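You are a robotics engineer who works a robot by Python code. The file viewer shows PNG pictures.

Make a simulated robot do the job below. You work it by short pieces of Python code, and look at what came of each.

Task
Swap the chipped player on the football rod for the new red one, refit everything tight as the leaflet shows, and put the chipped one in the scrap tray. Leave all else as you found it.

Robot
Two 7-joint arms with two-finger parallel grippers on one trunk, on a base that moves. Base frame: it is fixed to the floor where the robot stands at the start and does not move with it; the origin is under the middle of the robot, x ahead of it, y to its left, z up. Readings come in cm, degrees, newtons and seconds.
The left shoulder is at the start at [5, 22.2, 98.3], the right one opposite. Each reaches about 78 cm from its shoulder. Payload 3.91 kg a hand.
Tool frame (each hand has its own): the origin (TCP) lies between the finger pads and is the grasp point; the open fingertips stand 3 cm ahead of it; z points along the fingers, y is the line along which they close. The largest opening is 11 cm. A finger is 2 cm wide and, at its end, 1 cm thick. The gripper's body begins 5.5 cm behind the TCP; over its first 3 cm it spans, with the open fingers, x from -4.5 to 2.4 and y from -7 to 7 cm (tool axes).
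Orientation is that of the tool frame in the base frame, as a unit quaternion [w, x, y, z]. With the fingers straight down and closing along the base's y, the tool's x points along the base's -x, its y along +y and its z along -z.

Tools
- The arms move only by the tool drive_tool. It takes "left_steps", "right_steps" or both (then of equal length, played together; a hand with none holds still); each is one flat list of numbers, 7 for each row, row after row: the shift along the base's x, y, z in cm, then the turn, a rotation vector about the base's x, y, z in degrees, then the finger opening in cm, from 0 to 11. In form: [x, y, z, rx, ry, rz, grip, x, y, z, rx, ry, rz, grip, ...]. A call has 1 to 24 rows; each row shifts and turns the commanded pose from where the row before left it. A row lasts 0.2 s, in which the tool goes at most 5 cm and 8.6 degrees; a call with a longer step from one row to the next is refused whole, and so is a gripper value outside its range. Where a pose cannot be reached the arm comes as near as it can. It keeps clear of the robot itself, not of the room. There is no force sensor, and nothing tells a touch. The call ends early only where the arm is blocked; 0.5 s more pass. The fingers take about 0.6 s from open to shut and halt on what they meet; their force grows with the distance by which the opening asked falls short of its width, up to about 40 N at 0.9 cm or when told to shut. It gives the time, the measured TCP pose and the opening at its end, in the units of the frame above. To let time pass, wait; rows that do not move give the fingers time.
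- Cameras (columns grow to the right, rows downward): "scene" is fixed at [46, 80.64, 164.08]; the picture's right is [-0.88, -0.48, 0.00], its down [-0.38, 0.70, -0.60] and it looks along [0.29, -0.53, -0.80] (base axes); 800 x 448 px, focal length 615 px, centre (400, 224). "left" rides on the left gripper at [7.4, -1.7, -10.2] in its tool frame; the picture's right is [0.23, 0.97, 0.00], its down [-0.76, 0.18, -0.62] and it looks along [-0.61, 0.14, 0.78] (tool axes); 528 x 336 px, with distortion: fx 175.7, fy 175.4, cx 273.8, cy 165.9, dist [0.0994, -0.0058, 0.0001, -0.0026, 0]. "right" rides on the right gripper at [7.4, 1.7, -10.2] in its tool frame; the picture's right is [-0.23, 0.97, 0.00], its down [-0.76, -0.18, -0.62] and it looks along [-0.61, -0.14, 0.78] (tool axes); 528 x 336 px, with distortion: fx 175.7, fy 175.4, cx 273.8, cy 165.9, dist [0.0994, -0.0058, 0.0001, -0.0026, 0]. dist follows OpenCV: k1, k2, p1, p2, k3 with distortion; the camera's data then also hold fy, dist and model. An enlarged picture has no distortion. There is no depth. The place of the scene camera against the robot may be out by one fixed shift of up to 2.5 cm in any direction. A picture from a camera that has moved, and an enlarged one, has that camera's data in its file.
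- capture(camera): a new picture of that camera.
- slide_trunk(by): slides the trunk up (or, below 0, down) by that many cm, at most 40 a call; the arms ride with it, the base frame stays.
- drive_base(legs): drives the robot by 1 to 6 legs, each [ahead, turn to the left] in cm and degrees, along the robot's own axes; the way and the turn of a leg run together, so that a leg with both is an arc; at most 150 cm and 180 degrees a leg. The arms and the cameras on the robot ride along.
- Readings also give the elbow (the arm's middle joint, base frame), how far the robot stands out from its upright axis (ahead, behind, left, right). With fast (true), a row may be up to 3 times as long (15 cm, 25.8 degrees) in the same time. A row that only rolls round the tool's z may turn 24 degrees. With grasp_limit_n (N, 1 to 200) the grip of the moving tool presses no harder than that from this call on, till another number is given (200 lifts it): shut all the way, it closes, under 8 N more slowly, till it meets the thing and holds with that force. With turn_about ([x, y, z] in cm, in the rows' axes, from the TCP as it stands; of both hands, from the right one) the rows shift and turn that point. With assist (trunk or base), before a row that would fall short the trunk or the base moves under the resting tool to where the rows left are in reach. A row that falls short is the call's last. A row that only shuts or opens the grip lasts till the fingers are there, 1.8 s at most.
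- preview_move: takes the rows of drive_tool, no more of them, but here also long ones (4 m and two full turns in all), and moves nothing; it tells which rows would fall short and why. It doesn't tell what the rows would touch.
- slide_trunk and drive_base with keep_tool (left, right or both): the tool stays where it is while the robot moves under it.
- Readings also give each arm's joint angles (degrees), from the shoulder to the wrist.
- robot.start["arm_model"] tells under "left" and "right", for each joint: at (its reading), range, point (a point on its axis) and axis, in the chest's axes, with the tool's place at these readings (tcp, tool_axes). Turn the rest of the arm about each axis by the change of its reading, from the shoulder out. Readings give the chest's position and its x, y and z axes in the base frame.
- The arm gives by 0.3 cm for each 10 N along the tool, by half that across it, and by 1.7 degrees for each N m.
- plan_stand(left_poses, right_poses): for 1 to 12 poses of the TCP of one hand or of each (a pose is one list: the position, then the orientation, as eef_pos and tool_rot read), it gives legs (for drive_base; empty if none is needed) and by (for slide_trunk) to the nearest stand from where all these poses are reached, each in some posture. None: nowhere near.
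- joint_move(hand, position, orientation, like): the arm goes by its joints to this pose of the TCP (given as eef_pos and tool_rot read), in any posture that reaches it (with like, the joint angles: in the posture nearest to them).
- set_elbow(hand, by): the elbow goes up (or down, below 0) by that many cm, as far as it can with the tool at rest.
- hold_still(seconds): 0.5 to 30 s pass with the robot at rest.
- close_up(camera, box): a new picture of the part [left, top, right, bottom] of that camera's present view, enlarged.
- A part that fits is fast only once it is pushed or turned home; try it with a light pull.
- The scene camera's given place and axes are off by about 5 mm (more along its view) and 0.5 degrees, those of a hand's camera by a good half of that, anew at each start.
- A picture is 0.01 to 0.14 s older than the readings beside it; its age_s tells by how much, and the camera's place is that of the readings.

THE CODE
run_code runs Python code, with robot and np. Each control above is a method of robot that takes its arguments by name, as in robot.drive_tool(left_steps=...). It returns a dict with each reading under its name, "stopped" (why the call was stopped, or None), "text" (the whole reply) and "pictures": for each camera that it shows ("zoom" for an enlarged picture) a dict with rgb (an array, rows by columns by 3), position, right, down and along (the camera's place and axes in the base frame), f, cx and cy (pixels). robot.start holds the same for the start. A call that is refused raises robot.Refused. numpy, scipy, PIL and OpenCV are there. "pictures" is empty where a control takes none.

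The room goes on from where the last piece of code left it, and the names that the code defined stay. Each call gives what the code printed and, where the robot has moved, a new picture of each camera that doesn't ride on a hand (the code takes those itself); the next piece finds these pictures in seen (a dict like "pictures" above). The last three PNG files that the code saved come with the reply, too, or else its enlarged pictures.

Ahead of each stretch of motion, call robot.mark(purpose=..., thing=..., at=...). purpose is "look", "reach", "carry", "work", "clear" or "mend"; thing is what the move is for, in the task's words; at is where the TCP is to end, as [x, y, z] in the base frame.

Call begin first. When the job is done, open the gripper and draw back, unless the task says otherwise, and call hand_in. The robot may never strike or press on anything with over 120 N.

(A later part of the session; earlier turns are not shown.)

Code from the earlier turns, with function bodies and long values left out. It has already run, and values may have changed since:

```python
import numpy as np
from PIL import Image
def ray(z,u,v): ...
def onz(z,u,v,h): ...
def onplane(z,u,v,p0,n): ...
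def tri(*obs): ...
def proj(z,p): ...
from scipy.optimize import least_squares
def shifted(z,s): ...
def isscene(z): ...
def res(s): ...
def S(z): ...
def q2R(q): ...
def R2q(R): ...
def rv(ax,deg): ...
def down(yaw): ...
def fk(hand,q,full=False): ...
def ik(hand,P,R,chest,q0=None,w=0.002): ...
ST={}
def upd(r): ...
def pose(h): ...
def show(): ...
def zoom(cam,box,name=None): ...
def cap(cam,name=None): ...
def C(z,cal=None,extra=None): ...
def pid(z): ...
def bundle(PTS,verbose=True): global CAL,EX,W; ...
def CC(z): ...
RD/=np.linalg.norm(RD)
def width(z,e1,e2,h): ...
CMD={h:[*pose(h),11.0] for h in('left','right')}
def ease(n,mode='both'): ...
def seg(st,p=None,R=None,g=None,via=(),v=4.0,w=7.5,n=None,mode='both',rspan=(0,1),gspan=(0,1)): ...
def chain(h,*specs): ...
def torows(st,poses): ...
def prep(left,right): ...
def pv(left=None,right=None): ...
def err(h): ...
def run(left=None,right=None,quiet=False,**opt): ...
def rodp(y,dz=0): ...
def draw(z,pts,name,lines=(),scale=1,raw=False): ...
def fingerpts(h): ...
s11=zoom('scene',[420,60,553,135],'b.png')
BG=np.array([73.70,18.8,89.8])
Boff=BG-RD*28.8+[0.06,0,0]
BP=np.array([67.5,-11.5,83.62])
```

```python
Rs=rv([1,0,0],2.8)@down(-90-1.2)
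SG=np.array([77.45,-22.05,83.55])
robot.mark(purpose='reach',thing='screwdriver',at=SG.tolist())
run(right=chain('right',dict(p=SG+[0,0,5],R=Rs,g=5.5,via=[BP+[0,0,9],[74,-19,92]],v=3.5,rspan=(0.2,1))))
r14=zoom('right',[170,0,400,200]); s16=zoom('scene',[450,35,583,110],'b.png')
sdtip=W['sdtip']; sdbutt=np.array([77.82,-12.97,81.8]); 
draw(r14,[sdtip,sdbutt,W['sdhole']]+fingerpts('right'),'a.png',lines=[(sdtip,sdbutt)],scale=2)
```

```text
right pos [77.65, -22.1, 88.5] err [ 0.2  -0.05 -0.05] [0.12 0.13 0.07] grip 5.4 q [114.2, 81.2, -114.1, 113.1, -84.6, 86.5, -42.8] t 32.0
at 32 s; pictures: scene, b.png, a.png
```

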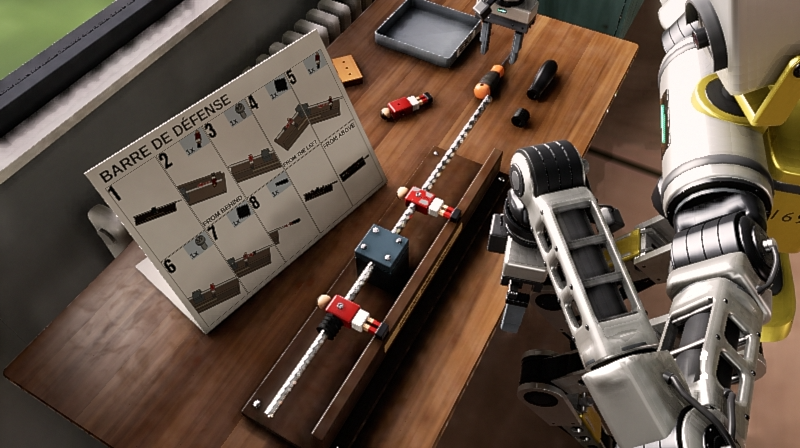

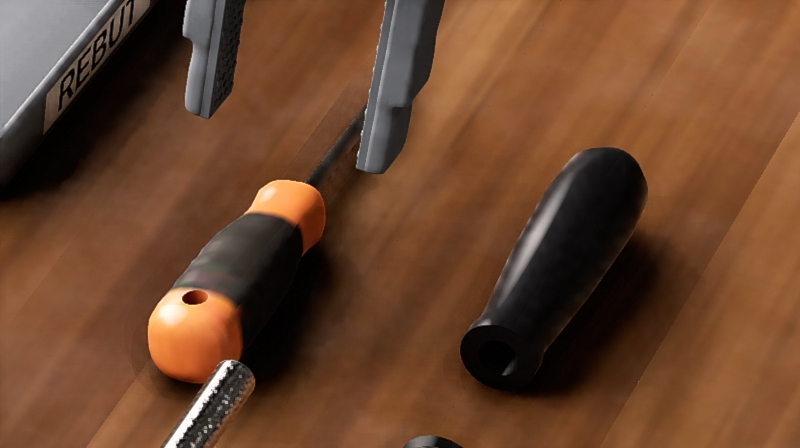

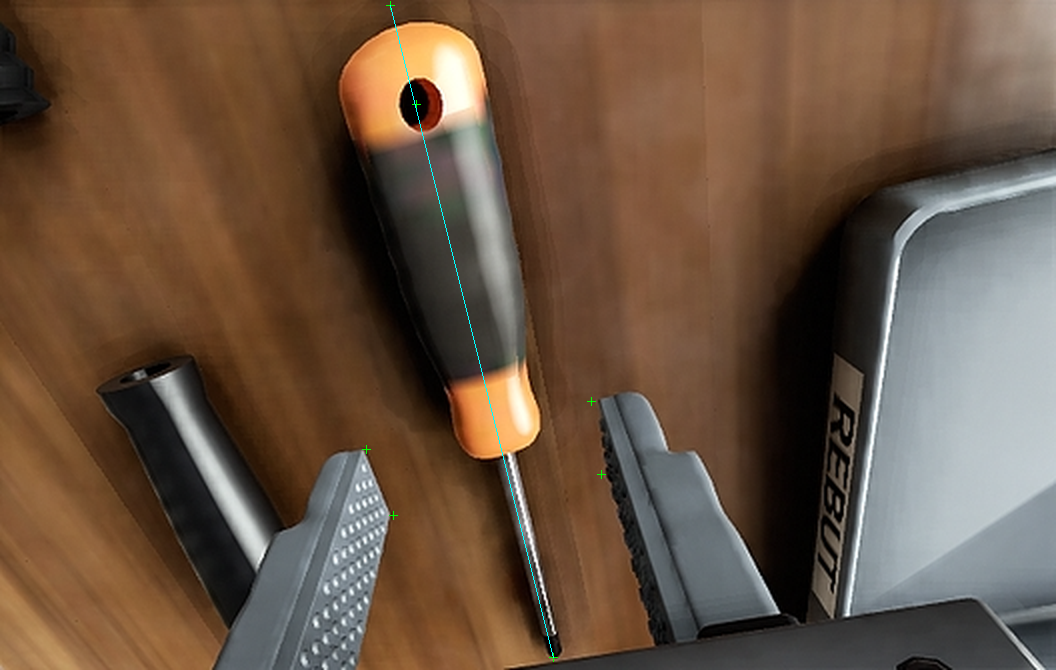

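```python
SG=np.array([77.5,-22.05,83.55])
run(right=chain('right',dict(p=SG,g=4.6,v=2.2),dict(g=0,n=1)))
r15=zoom('right',[170,0,400,200],'a.png')
chest=lambda:(np.array(ST['chest position']),ST['robot x, y, heading'][2])
def Rhand(psi): # right hand level, fingers towards yaw psi, camera on top
    zt=np.array([np.cos(np.radians(psi)),np.sin(np.radians(psi)),0]); xt=np.array([0,0,1.]); return np.c_[xt,np.cross(zt,xt),zt]
for (x,y,z,psi) in [(72,4,103,90),(72,6,103,75),(74,6,103,70),(70,10,103,75),(74,10,103,60)]:
    Rr=Rhand(psi); p=np.array([x,y,z])-Rr[:,2]*2
    q,e=ik('right',p,Rr,chest(),ST['right_joint angles']); ql,el=ik('left',[x,y,z+6.5],down(0),chest(),ST['left_joint angles'])
    print((x,y,z,psi),np.round(q),round(e,2),np.round(ql),round(el,2))
```

```text
right pos [77.69, -22.08, 83.34] err [ 0.19 -0.03 -0.21] [0.12 0.29 0.07] grip 2.63 q [108.3, 80.4, -118.4, 112.5, -89.0, 77.3, -42.8] t 34.1
(72, 4, 103, 90) [ 78.  79. -84. 128.   2.  26. -98.] 0.0 [ 126.   -8.  -93.   65.  -55.   98. -121.] 0.0
(72, 6, 103, 75) [  97.   78. -106.  140.  -83.   -7.  -14.] 0.0 [ 125.   -4.  -93.   68.  -55.   98. -122.] 0.0
(74, 6, 103, 70) [ 106.   76. -116.  139.  -56.  -13.  -38.] 0.0 [ 124.   -7.  -94.   62.  -56.   99. -125.] 0.0
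(70, 10, 103, 75) [ 108.   67. -119.  142.  -46.  -20.  -47.] 0.0 [ 126.    5.  -93.   79.  -54.   97. -120.] 0.0
(74, 10, 103, 60) [ 112.   59. -123.  143.  -26.  -40.  -63.] 0.0 [ 124.    0.  -95.   68.  -57.   99. -127.] 0.0
at 34 s; pictures: scene, a.png
```

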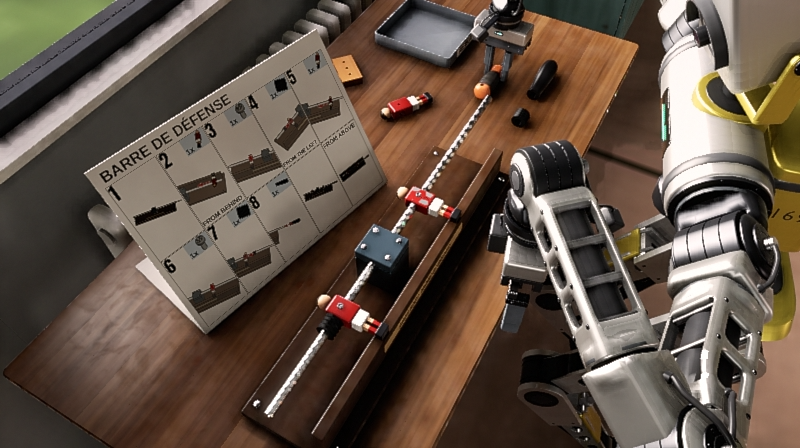

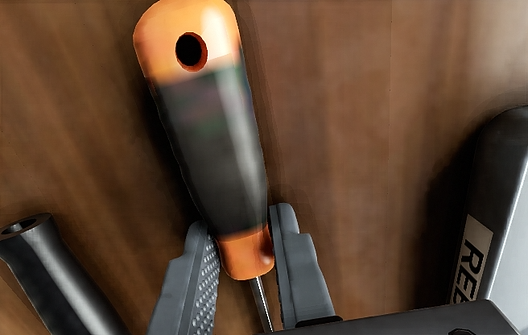

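```python
HO=np.array([72,8,103.]); Rr=Rhand(90); HOr=HO-Rr[:,2]*2
rt=chain('right',dict(p=HOr,R=Rr,via=[SG+[0,0,15],[75,-10,104]],v=3.5,rspan=(0.15,1)))
lt=seg(CMD['left'],p=[69,9,116.5],R=down(0),g=6.5,via=[[55,32,113],[60,16,118]],n=len(rt))
for p in rt[::2]: print(p[0],'tip',p[0]+p[1]@[-11.7,0,2],'butt',p[0]+p[1]@[9,0,2])
print(max(np.linalg.norm(r_[:3]) for r_ in torows(CMD['left'],lt)))
pv(left=lt,right=rt)
```

```text
[ 77.5  -22.03  84.55] tip [ 77.25 -33.62  81.99] butt [ 77.68 -12.95  83.  ]
[ 77.35 -21.32  89.45] tip [ 77.11 -32.91  86.87] butt [ 77.54 -12.24  87.89]
[ 76.89 -19.07  94.47] tip [ 76.69 -29.66  89.1 ] butt [77.06 -9.89 95.21]
[ 76.13 -15.29  98.41] tip [ 75.97 -24.22  90.59] butt [ 76.27  -6.58 101.41]
[ 75.18 -10.51 101.02] tip [ 75.06 -17.22  91.22] butt [ 75.28  -2.81 106.08]
[ 74.15  -5.26 102.47] tip [74.08 -9.34 91.32] butt [ 74.22   0.94 109.29]
[ 73.11   0.15 103.06] tip [73.07 -1.04 91.25] butt [ 73.14   4.47 111.21]
[ 72.19   5.01 103.05] tip [72.18  6.48 91.27] butt [ 72.19   7.42 111.95]
2.705406633703987
16 rows; every row is in reach
at 34 s; pictures: scene
```

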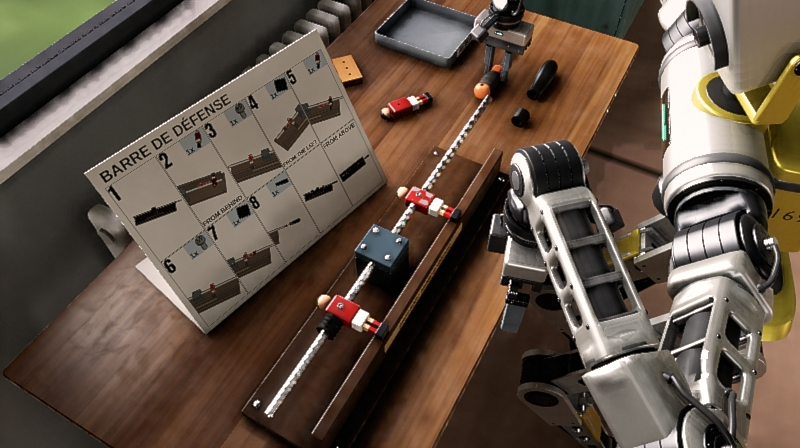

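```python
robot.mark(purpose='carry',thing='screwdriver (hand over to left hand)',at=HOr.tolist())
run(left=lt,right=rt); show()
R16=cap('right','a.png'); L16=cap('left','b.png')
```

```text
left pos [69.05, 9.02, 116.53] err [0.05 0.02 0.03] [ 0.23 -0.11  0.  ] grip 6.52 q [134.0, 0.7, -92.2, 67.4, -48.2, 104.6, -123.6] t 37.9
right pos [72.2, 5.73, 102.89] err [ 0.2  -0.27 -0.11] [-0.   -0.23  0.23] grip 2.63 q [85.3, 71.6, -92.5, 127.1, 7.5, 20.0, -103.9] t 37.9
left [69.05, 9.02, 116.53] [0.001, 0.0, 1.0, 0.002] grip 6.52 q [134.0, 0.7, -92.2, 67.4, -48.2, 104.6, -123.6] elb [52.56, 30.99, 126.8]
right [72.2, 5.73, 102.89] [-0.5, 0.498, 0.502, 0.5] grip 2.63 q [85.3, 71.6, -92.5, 127.1, 7.5, 20.0, -103.9] elb [60.88, -39.48, 105.62]
t 37.9 base [32.36, 4.53, 15.0] chest [32.22, 4.32, 106.48]
at 38 s; pictures: scene, a.png, b.png
```

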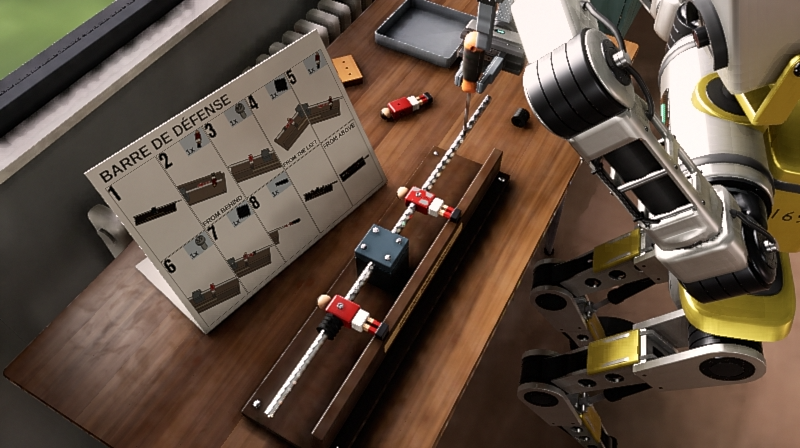

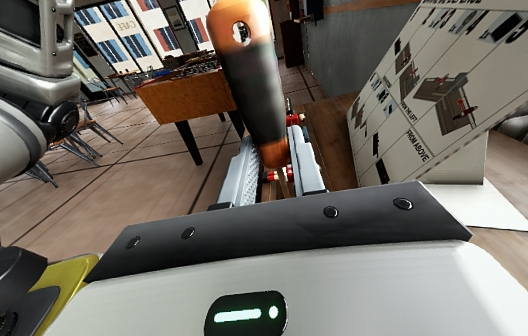

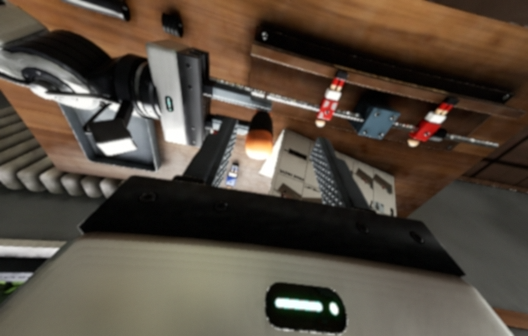

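```python
s17=zoom('scene',[380,25,570,131]); l17=zoom('left',[200,80,320,170]); r17=zoom('right',[150,0,370,210])
pR,RR=pose('right')
ax=[pR+RR@[x,0,2] for x in(-11.7,-2,0,7.2,9)]
print(ax)
draw(s17,ax,'a.png',scale=2); draw(l17,ax,'b.png',scale=2); draw(r17,ax,'c.png',scale=2)
```

```text
[array([72.24,  7.73, 91.19]), array([ 72.2 ,   7.73, 100.89]), array([ 72.19,   7.73, 102.89]), array([ 72.16,   7.73, 110.09]), array([ 72.16,   7.73, 111.89])]
at 38 s; pictures: a.png, b.png, c.png
```

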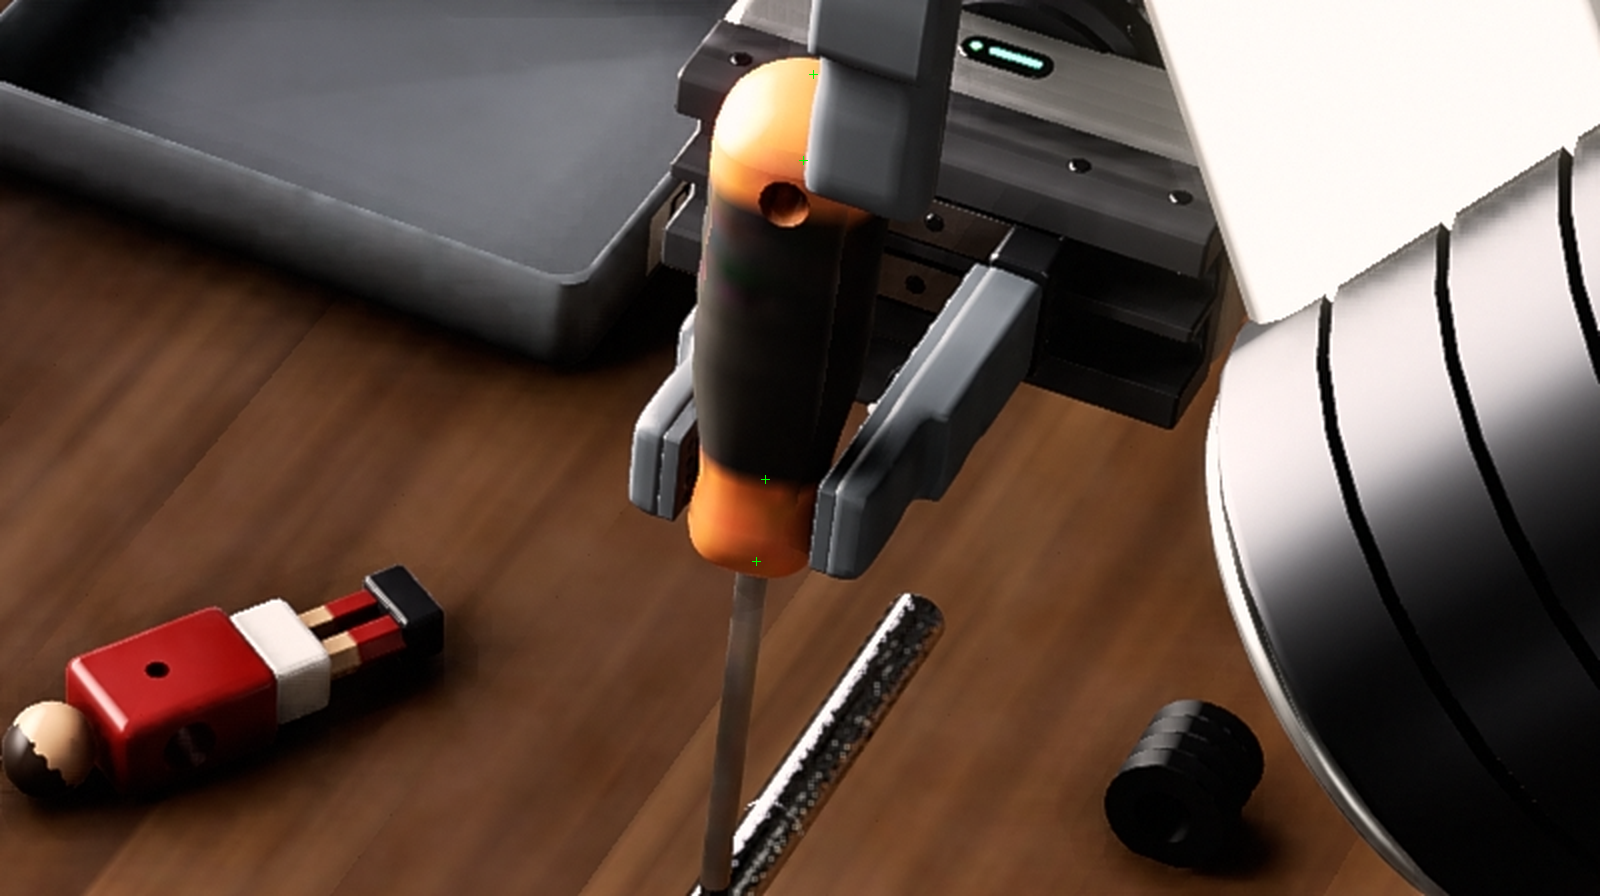

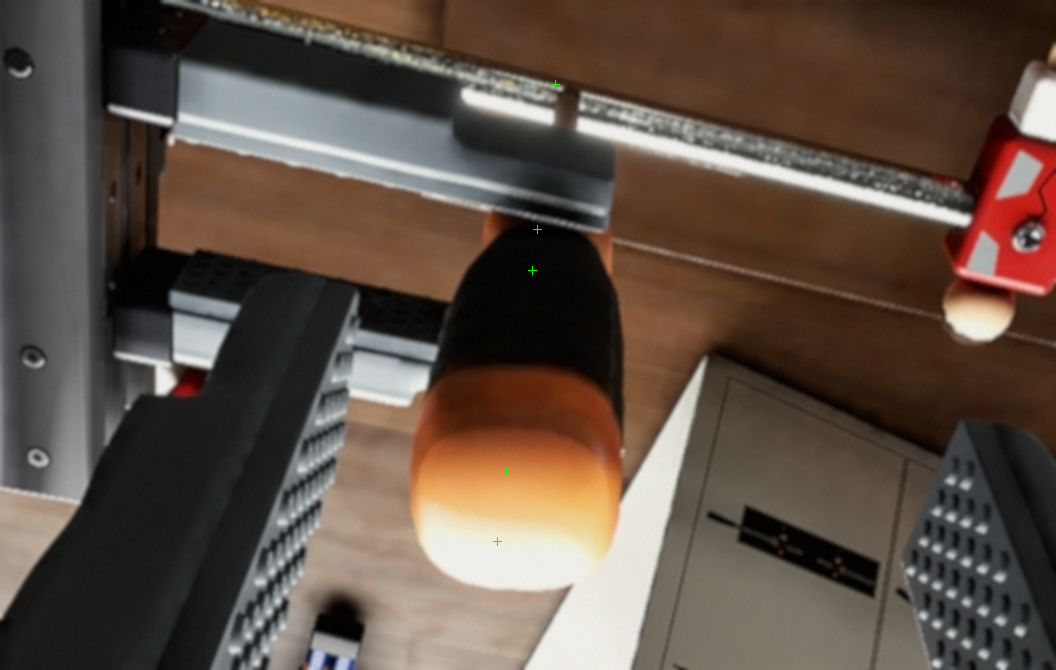

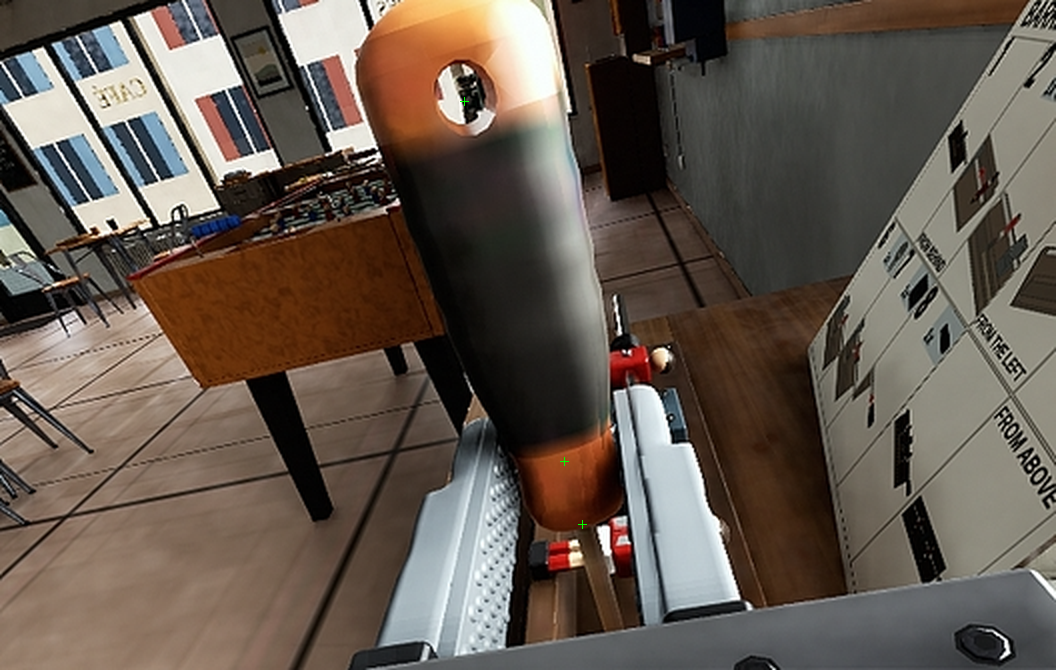

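```python
def h2(u,v,s=2): return (u+0.5)/s-0.5,(v+0.5)/s-0.5
def fitline(obs,p0,zref):
    def f(x):
        p=np.array([x[0],x[1],zref]); d=np.array([x[2],x[3],1.]); out=[]
        for z,u,v in obs:
            o,r_=ray(CC(z),u,v); n=np.cross(d,r_); out.append((p-o)@n/np.linalg.norm(n))
        return np.array(out)
    s=least_squares(f,[p0[0],p0[1],0,0]); return s.x,s.fun
obs=[(s17,*h2(749,585)),(s17,*h2(714.5,880)),(s17,*h2(786.5,300)),(l17,*h2(568,100)),(l17,*h2(517,480)),(l17,*h2(547,235)),(r17,*h2(591,540)),(r17,*h2(608,620)),(r17,*h2(465,100))]
x,res_=fitline(obs,[72.2,7.9],108.8); print(x,np.degrees(x[2:]),res_)
print(width(l17,h2(412,470),h2(622,490),110),width(r17,h2(358,70),h2(562,50),110))
print(np.linalg.norm(ray(CC(r17),*h2(465,100))[0]-[72.2,7.9,110])*np.arccos(ray(CC(r17),*h2(365,115))[1]@ray(CC(r17),*h2(565,80))[1]))
```

```text
[72.16  7.89 -0.   -0.01] [-0.21 -0.61] [-0.01  0.01  0.04 -0.02 -0.02  0.04  0.09 -0.05 -0.  ]
(array([ 72.33,   7.91, 110.  ]), np.float64(3.1)) (array([ 76.1, -18.9, 110. ]), np.float64(3.96))
3.3636931322453356
at 38 s; pictures: none, as the robot has not moved
```

```python
LG=np.array([72.12,7.87,108.75]); RLG=rv([1,0,0],0.3)@down(0)
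robot.mark(purpose='reach',thing='screwdriver (butt)',at=LG.tolist())
run(left=chain('left',dict(p=LG,R=RLG,g=4.6,via=[[72.1,7.9,115.5]],v=2.0,gspan=(0.4,1))))
r18=zoom('right',[150,0,370,210]); l18=zoom('left',[190,90,360,210])
draw(r18,fingerpts('left'),'a.png',scale=2); draw(l18,fingerpts('left'),'b.png',scale=2)
```

```text
left pos [72.34, 7.83, 108.76] err [ 0.22 -0.04  0.01] [0.04 0.11 0.  ] grip 4.62 q [126.7, -1.4, -97.2, 70.5, -52.8, 95.5, -123.6] t 39.9
at 40 s; pictures: scene, a.png, b.png
```

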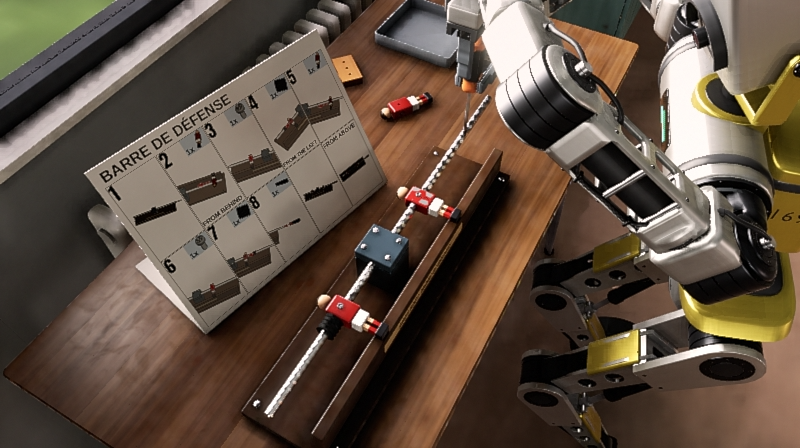

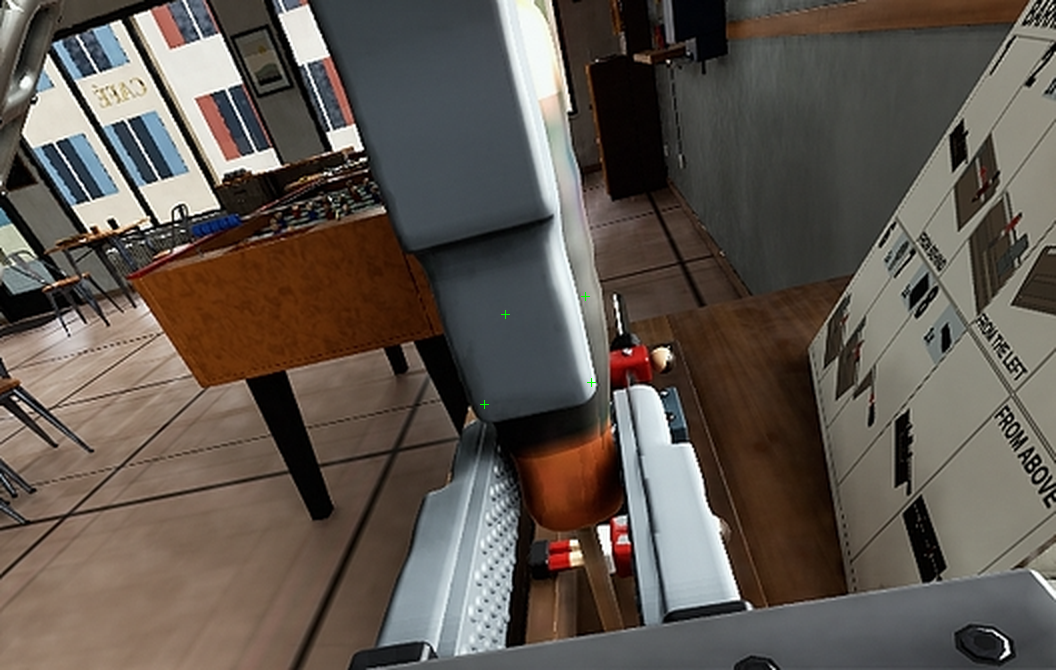

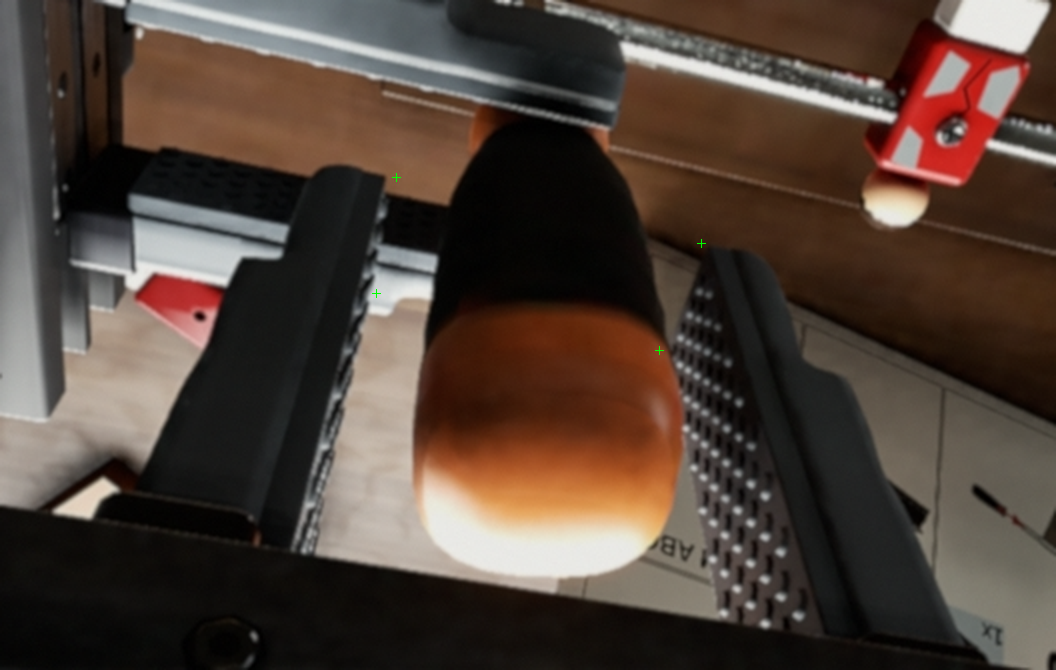

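```python
for (u,v,y) in [(408,253,4.3),(553,217,4.3),(478,405,5.0),(596,385,5.0),(318,15,4.3),(513,0,5.3)]:
    print(onplane(CC(r18),*h2(u,v),[0,y,0],[0,1,0]))
for (u,v) in [(365,115),(565,80),(465,100)]: print('h',onplane(CC(r18),*h2(u,v),[0,7.9,0],[0,1,0]))
for (u,v,z) in [(414,440,110),(683,440,110)]: print('hl',onz(CC(l18),*h2(u,v),z))
for (u,v) in [(385,177),(709,250)]: print('f',onz(CC(l18),*h2(u,v),105.76))
```

```text
[ 71.36   4.3  108.72]
[ 73.38   4.3  108.72]
[ 71.38   5.   106.01]
[ 73.43   5.   105.93]
[ 71.34   4.3  111.24]
[ 73.41   5.3  110.95]
h [ 70.4    7.9  110.26]
h [ 73.81   7.9  109.98]
h [ 72.12   7.9  110.08]
hl [ 72.57   6.34 110.  ]
hl [ 71.84   9.46 110.  ]
f [ 71.36   5.38 105.76]
f [ 71.42  10.31 105.76]
at 40 s; pictures: none, as the robot has not moved
```

```python
LG=LG+[-0.25,0.03,0]
run(left=chain('left',dict(p=LG,g=3.8,n=2,mode='lin'),dict(g=0,n=1)))
r19=zoom('right',[150,0,370,210],'a.png')
for k in ('left','right'): print(k,err(k))
```

```text
left pos [72.16, 7.82, 108.76] err [ 0.29 -0.08  0.01] [ 0.04 -0.   -0.  ] grip 2.89 q [126.9, -1.0, -97.1, 71.4, -52.7, 95.3, -123.1] t 41.0
left (array([ 0.29, -0.08,  0.01]), array([ 0.04, -0.  , -0.  ]))
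right (array([ 0.09, -0.1 , -0.24]), array([-0.11, -0.23,  0.11]))
at 41 s; pictures: scene, a.png
```

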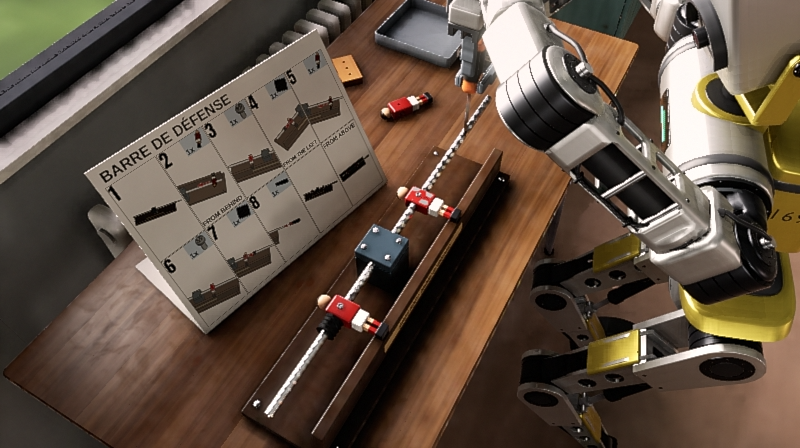

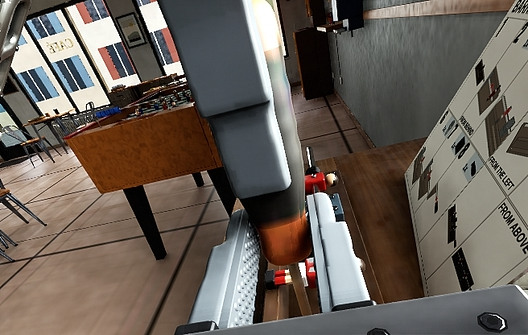

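```python
HOcmd={'left':list(CMD['left']),'right':list(CMD['right'])}
robot.mark(purpose='clear',thing='screwdriver (right hand lets go)',at=HOr.tolist())
CMD['right'][2]=2.4
run(right=chain('right',dict(g=6.5,n=2,mode='lin')))
SC=W['screw'].copy()
Lh=np.array([SC[0]-0.2,SC[1]+0.05,108.3])
robot.mark(purpose='carry',thing='screwdriver (to the screw)',at=Lh.tolist())
Robs=rv([1,0,0],-10)@Rhand(90)
lt=chain('left',dict(p=Lh,via=[[72,15,109.3]],v=2.5))
rt=chain('right',dict(n=2),dict(p=[71.5,9.5,94.2],R=Robs,g=8,via=[[72,5.5,97]],v=2.2))
run(left=lt,right=rt)
R20=cap('right','a.png'); L20=cap('left','b.png')
```

```text
right pos [72.1, 5.9, 102.77] err [ 0.1  -0.1  -0.23] [-0.06 -0.29  0.17] grip 6.52 q [85.4, 71.6, -92.5, 127.2, 7.4, 19.9, -103.8] t 41.7
left pos [73.83, 21.93, 108.17] err [ 0.15 -0.06 -0.13] [0.04 0.11 0.  ] grip 2.89 q [124.4, 18.6, -100.2, 79.1, -58.4, 97.9, -135.2] t 44.1
right pos [71.64, 9.31, 93.84] err [ 0.14 -0.19 -0.36] [ 0.08 -0.03  0.29] grip 7.95 q [81.7, 62.2, -100.3, 124.0, -2.0, 11.8, -103.6] t 44.1
at 44 s; pictures: scene, a.png, b.png
```

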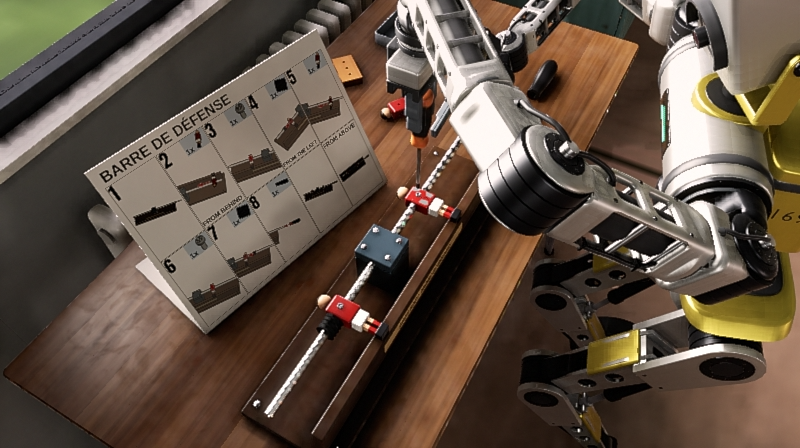

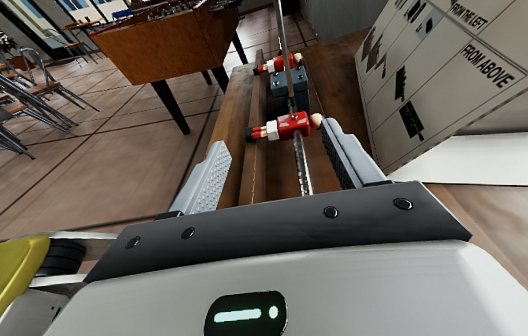

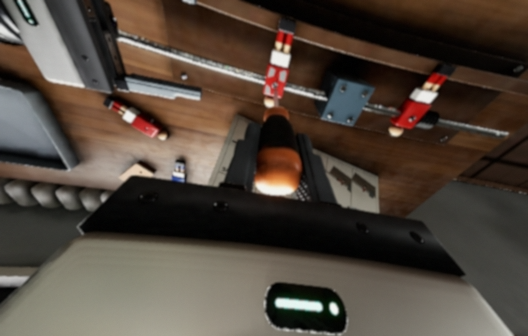

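```python
def gam(a,g=0.55): return (255*(a/255.)**g).astype(np.uint8)
def around(cam,full,p,wpx):
    u,v=proj(C(full),p); H,Wd=full['rgb'].shape[:2]; hh=wpx*H/Wd
    return zoom(cam,[round(u-wpx/2),round(v-hh/2),round(u+wpx/2),round(v+hh/2)])
def crop(z,p,half,scale,g=0.6,grid=True):
    u,v=proj(CC(z),p); u0=int(round(u))-half[0]; v0=int(round(v))-half[1]
    im=Image.fromarray(gam(z['rgb'],g)).crop((u0,v0,u0+2*half[0],v0+2*half[1])).resize((2*half[0]*scale,2*half[1]*scale),Image.BICUBIC)
    z2=dict(z); z2['rgb']=np.array(im); z2['f']=z['f']*scale; z2['cx']=(z['cx']-u0+0.5)*scale-0.5; z2['cy']=(z['cy']-v0+0.5)*scale-0.5
    return z2
def look3(p,cams=('scene','right','left'),ext=(2.2,2.2),g=0.6,size=700):
    out={}
    for cam,nm in zip(cams,'abc'):
        full=cap(cam); z=around(cam,full,p,full['rgb'].shape[1]/6)
        dist=np.linalg.norm(np.array(p)-z['position']); half=[int(e*z['f']/dist) for e in ext]
        z2=crop(z,p,half,max(1,int(round(size/2/half[0]))),g); out[cam]=z2; Image.fromarray(z2['rgb']).save(nm+'.png')
    return out
V1=look3(SC+[0,0,1.2])
```

```text
at 44 s; pictures: a.png, b.png, c.png
```

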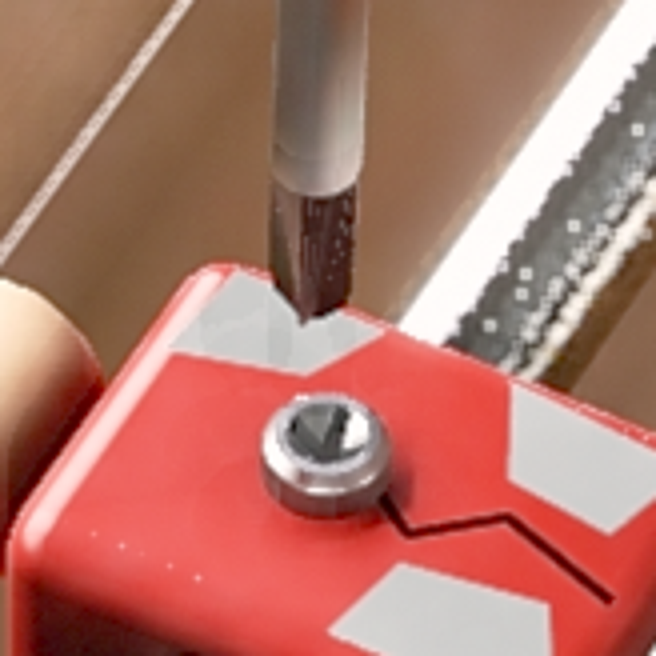

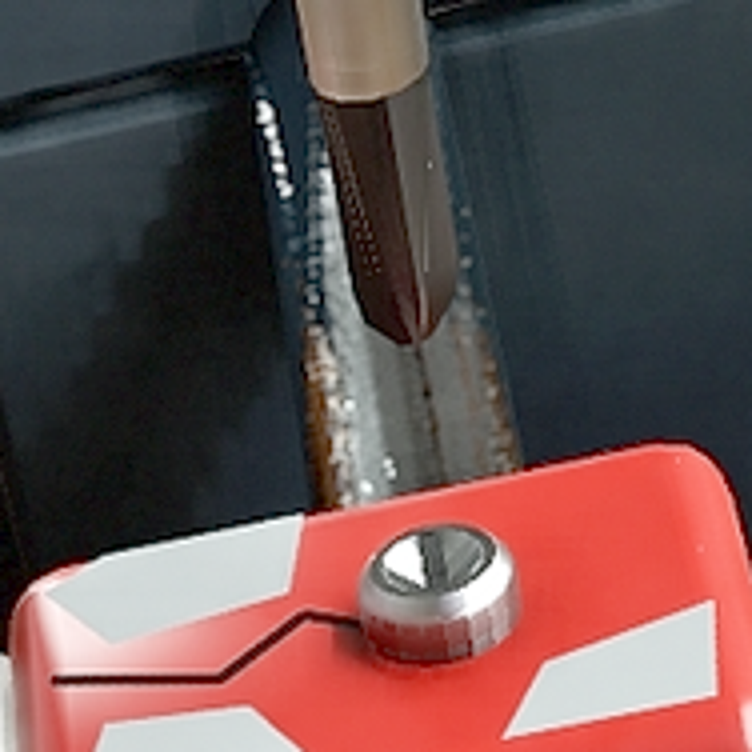

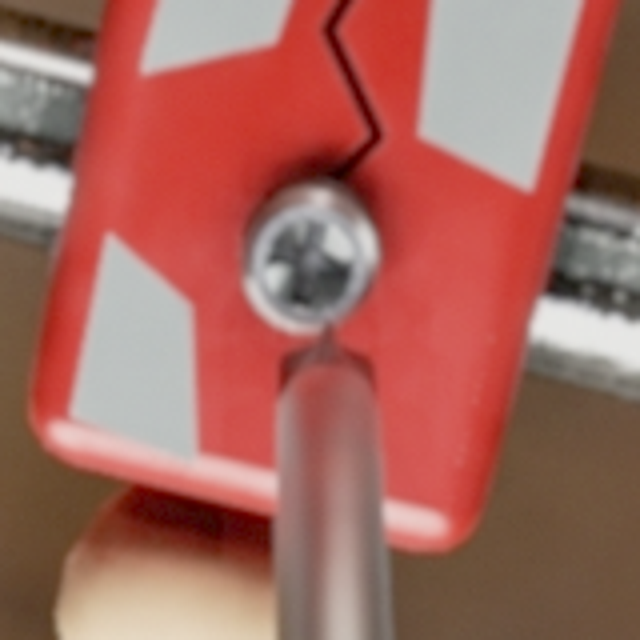

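```python
def anchored(z,A,uv):
    z2=CC(z); d=np.array(uv)-proj(z2,A); z2=dict(z2); z2['cx']+=d[0]; z2['cy']+=d[1]; return z2
def axisfit(obs,p0,zref,free=False):
    def f(x):
        p=np.array([x[0],x[1],zref]); d=np.array([x[2],x[3],1.]); out=[]
        for z,u,v in obs:
            o,r_=ray(z,u,v); n=np.cross(d,r_); out.append((p-o)@n/np.linalg.norm(n))
        return np.r_[out,x[2:]*(0.05 if free else 3)]
    s=least_squares(f,[p0[0],p0[1],0,0]); return s.x,s.fun
def zon(z,u,v,xy):
    o,d=ray(z,u,v); t=((np.array(xy[:2])-o[:2])@d[:2])/(d[:2]@d[:2]); return (o+t*d)[2]
suv={'scene':(326,433),'right':(437,560),'left':(308,266)}
print(tri(*[(CC(V1[k]),*suv[k]) for k in suv]))
SC=np.array([73.92,21.94,89.15])
A={k:anchored(V1[k],SC,suv[k]) for k in suv}
x,f_=axisfit([(A['scene'],321.5,100),(A['scene'],313,250),(A['right'],363,50),(A['right'],402,280),(A['left'],329,420),(A['left'],335,620)],SC,90.5)
np.set_printoptions(precision=3,suppress=True)
print(x,f_, 'tip z',zon(A['right'],412,346,x),zon(A['scene'],310,315,x), 'blade top z',zon(A['right'],372,82,x))
print('head dia',width(V1['right'],(359,600),(521,580),89)[1],'shaft',width(V1['right'],(302,60),(427,40),92)[1],'blade',width(V1['right'],(349,290),(457,270),91)[1],'recess',width(V1['right'],(380,567),(496,550),89.15)[1])
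# whole shaft
Sf=zoom('scene',[350,110,483,210],'a.png'); Rf=zoom('right',[200,0,380,130],'b.png')
```

```text
(array([73.94, 21.88, 89.07]), [0.02, 0.09, 0.07])
[73.987 22.062 -0.001 -0.003] [ 0.003 -0.02  -0.012 -0.005  0.002  0.006 -0.002 -0.01 ] tip z 90.4369627405501 90.47795122036146 blade top z 91.98362812460213
head dia 0.92 shaft 0.66 blade 0.58 recess 0.66
at 44 s; pictures: a.png, b.png
```

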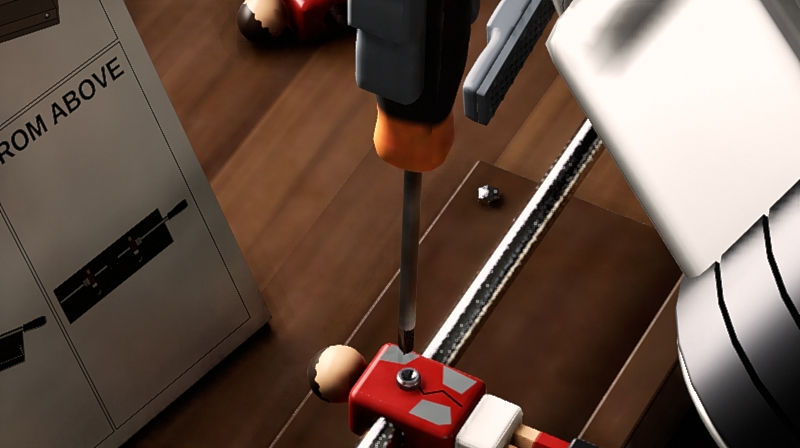

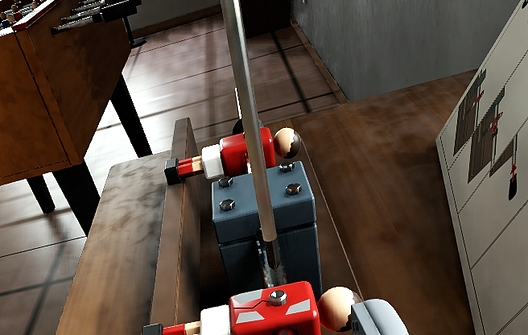

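```python
Lf=zoom('left',[235,70,323,126],'c.png')
def same(zn,za):  # apply the anchor shift of za to another zoom of the same camera
    return zn
def anch_like(zn,zold,A_,uv):
    o,d=ray(CC(zold),*uv); P=o+d*np.linalg.norm(A_-o)
    return anchored(zn,A_,proj(CC(zn),P))
Sf2=anch_like(Sf,V1['scene'],SC,suv['scene']); Rf2=anch_like(Rf,V1['right'],SC,suv['right']); Lf2=anch_like(Lf,V1['left'],SC,suv['left'])
for z,nm in((Sf,'a'),(Rf,'b'),(Lf,'c')):
    draw(z,[],nm+'.png',lines=[([73.987+s*.33,22.06,90.5],[73.987+s*.33,22.06,100.5]) for s in(-1,1)] if nm!='c' else [([73.987,22.06+s*.33,90.5],[73.987,22.06+s*.33,100.5]) for s in(-1,1)],scale=2)
```

```text
at 44 s; pictures: a.png, b.png, c.png
```

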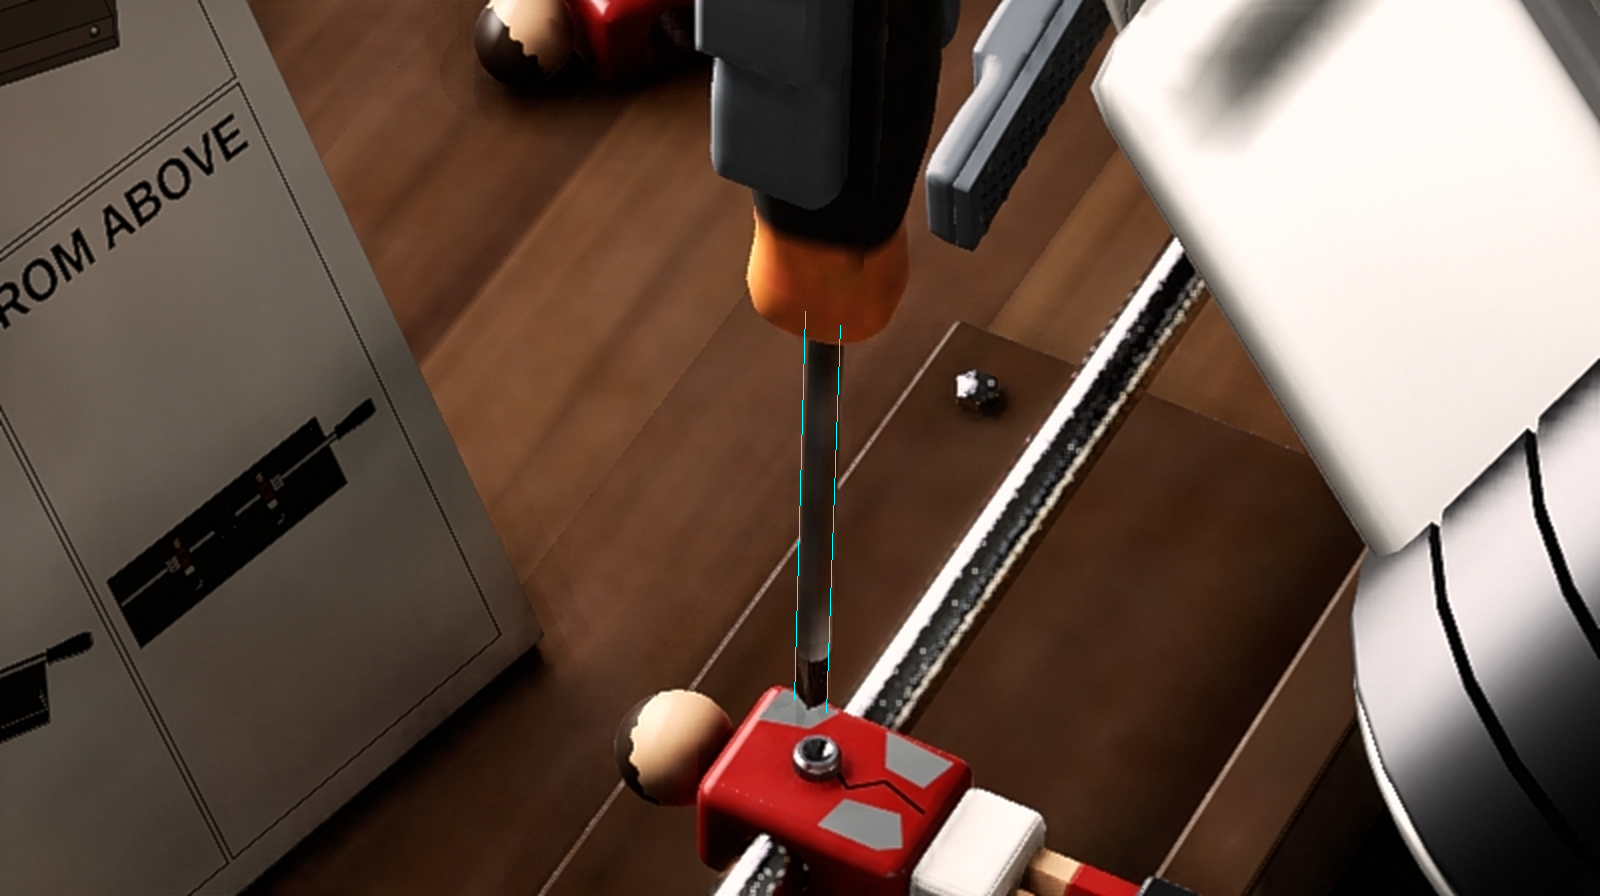

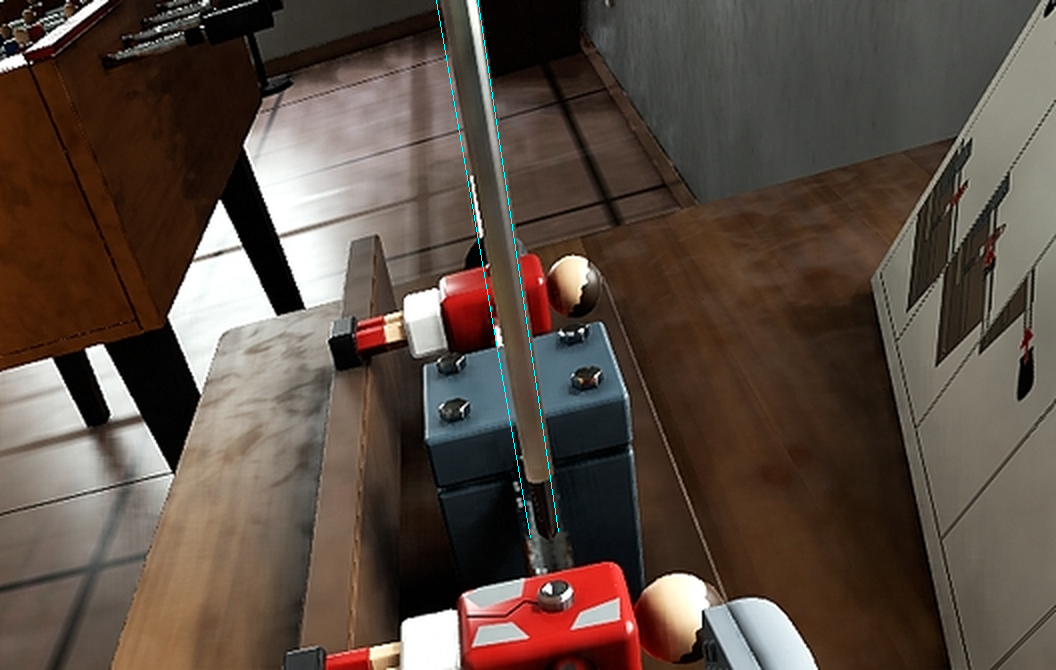

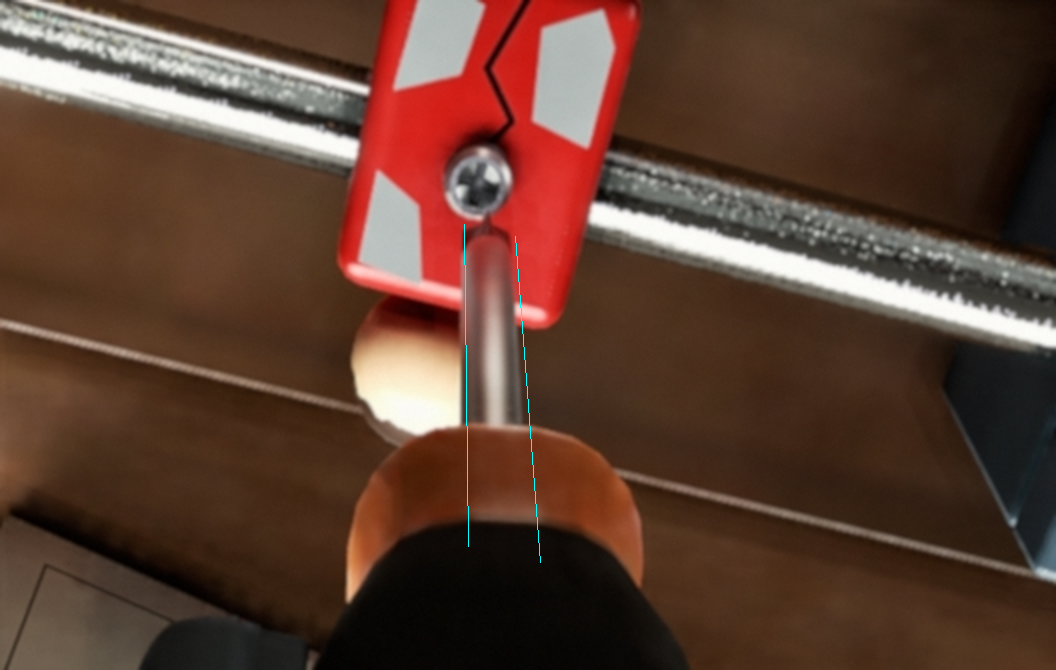

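```python
Le=Lh+[-0.07,-0.12,-1.65]
robot.mark(purpose='work',thing='screw (unscrew)',at=Le.tolist())
run(left=chain('left',dict(p=Le+[0,0,0.6],n=2,mode='lin'),dict(p=Le,n=3,mode='lin')))
V2=look3(SC+[0,0,1.2])
```

```text
left pos [73.68, 21.93, 106.68] err [0.075 0.057 0.03 ] [-0.415 -0.     0.115] grip 2.89 q [124.1, 19.5, -101.8, 81.8, -58.4, 95.1, -134.5] t 46.0
at 46 s; pictures: scene, a.png, b.png, c.png
```

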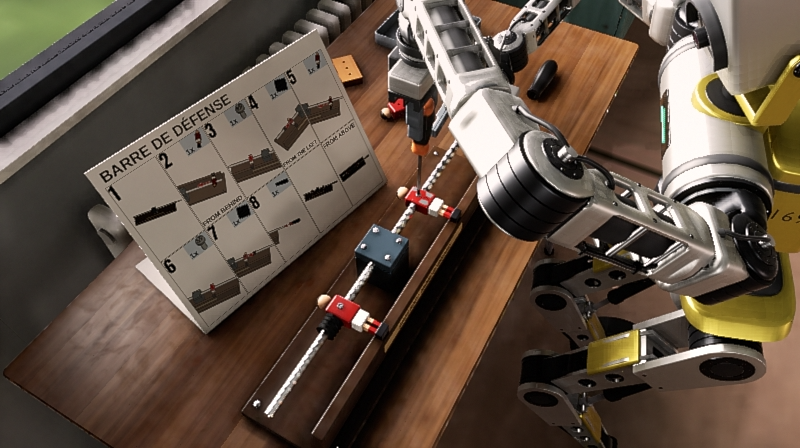

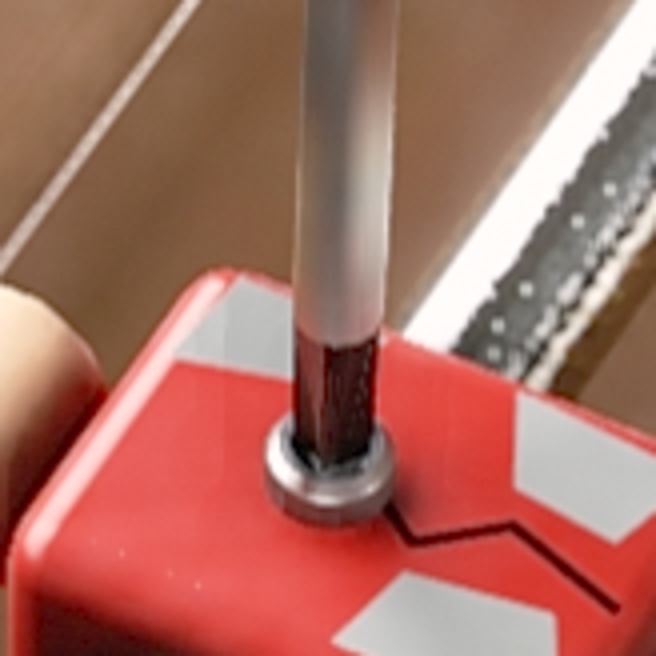

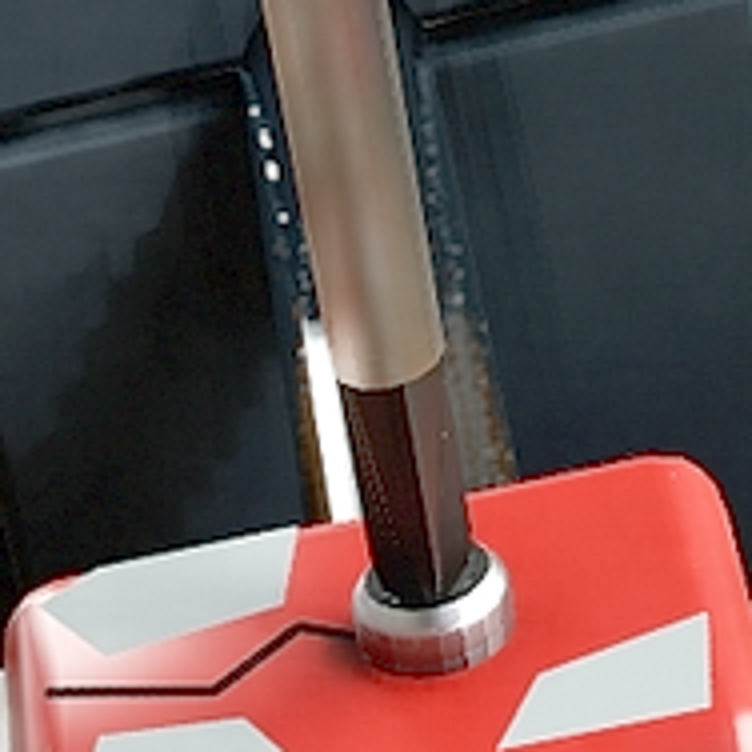

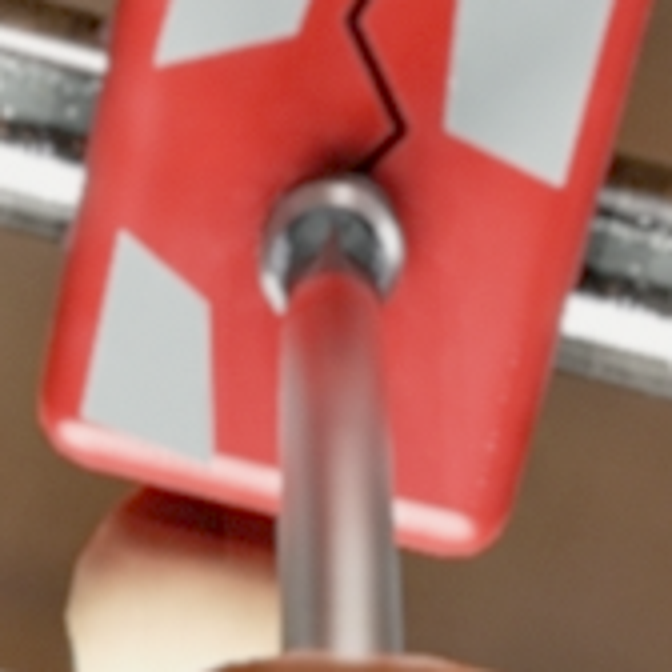

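```python
A2={k:anchored(V2[k],SC,uv) for k,uv in {'scene':(330,441),'right':(432,571)}.items()}
print('blade top z',zon(A2['right'],392,371,SC))
def roll(h,angs):
    p,R,g=CMD[h]; out=[]; a=0
    for d in angs:
        a+=d; out.append([p.copy(),R@rv([0,0,1],-a),g])   # positive = anticlockwise from above
    return out
tr=roll('left',[5,10,15]+[22.5]*10+[15])
pv(left=tr)
```

```text
blade top z 90.44453399266975
14 rows; every row is in reach
at 46 s; pictures: scene
```

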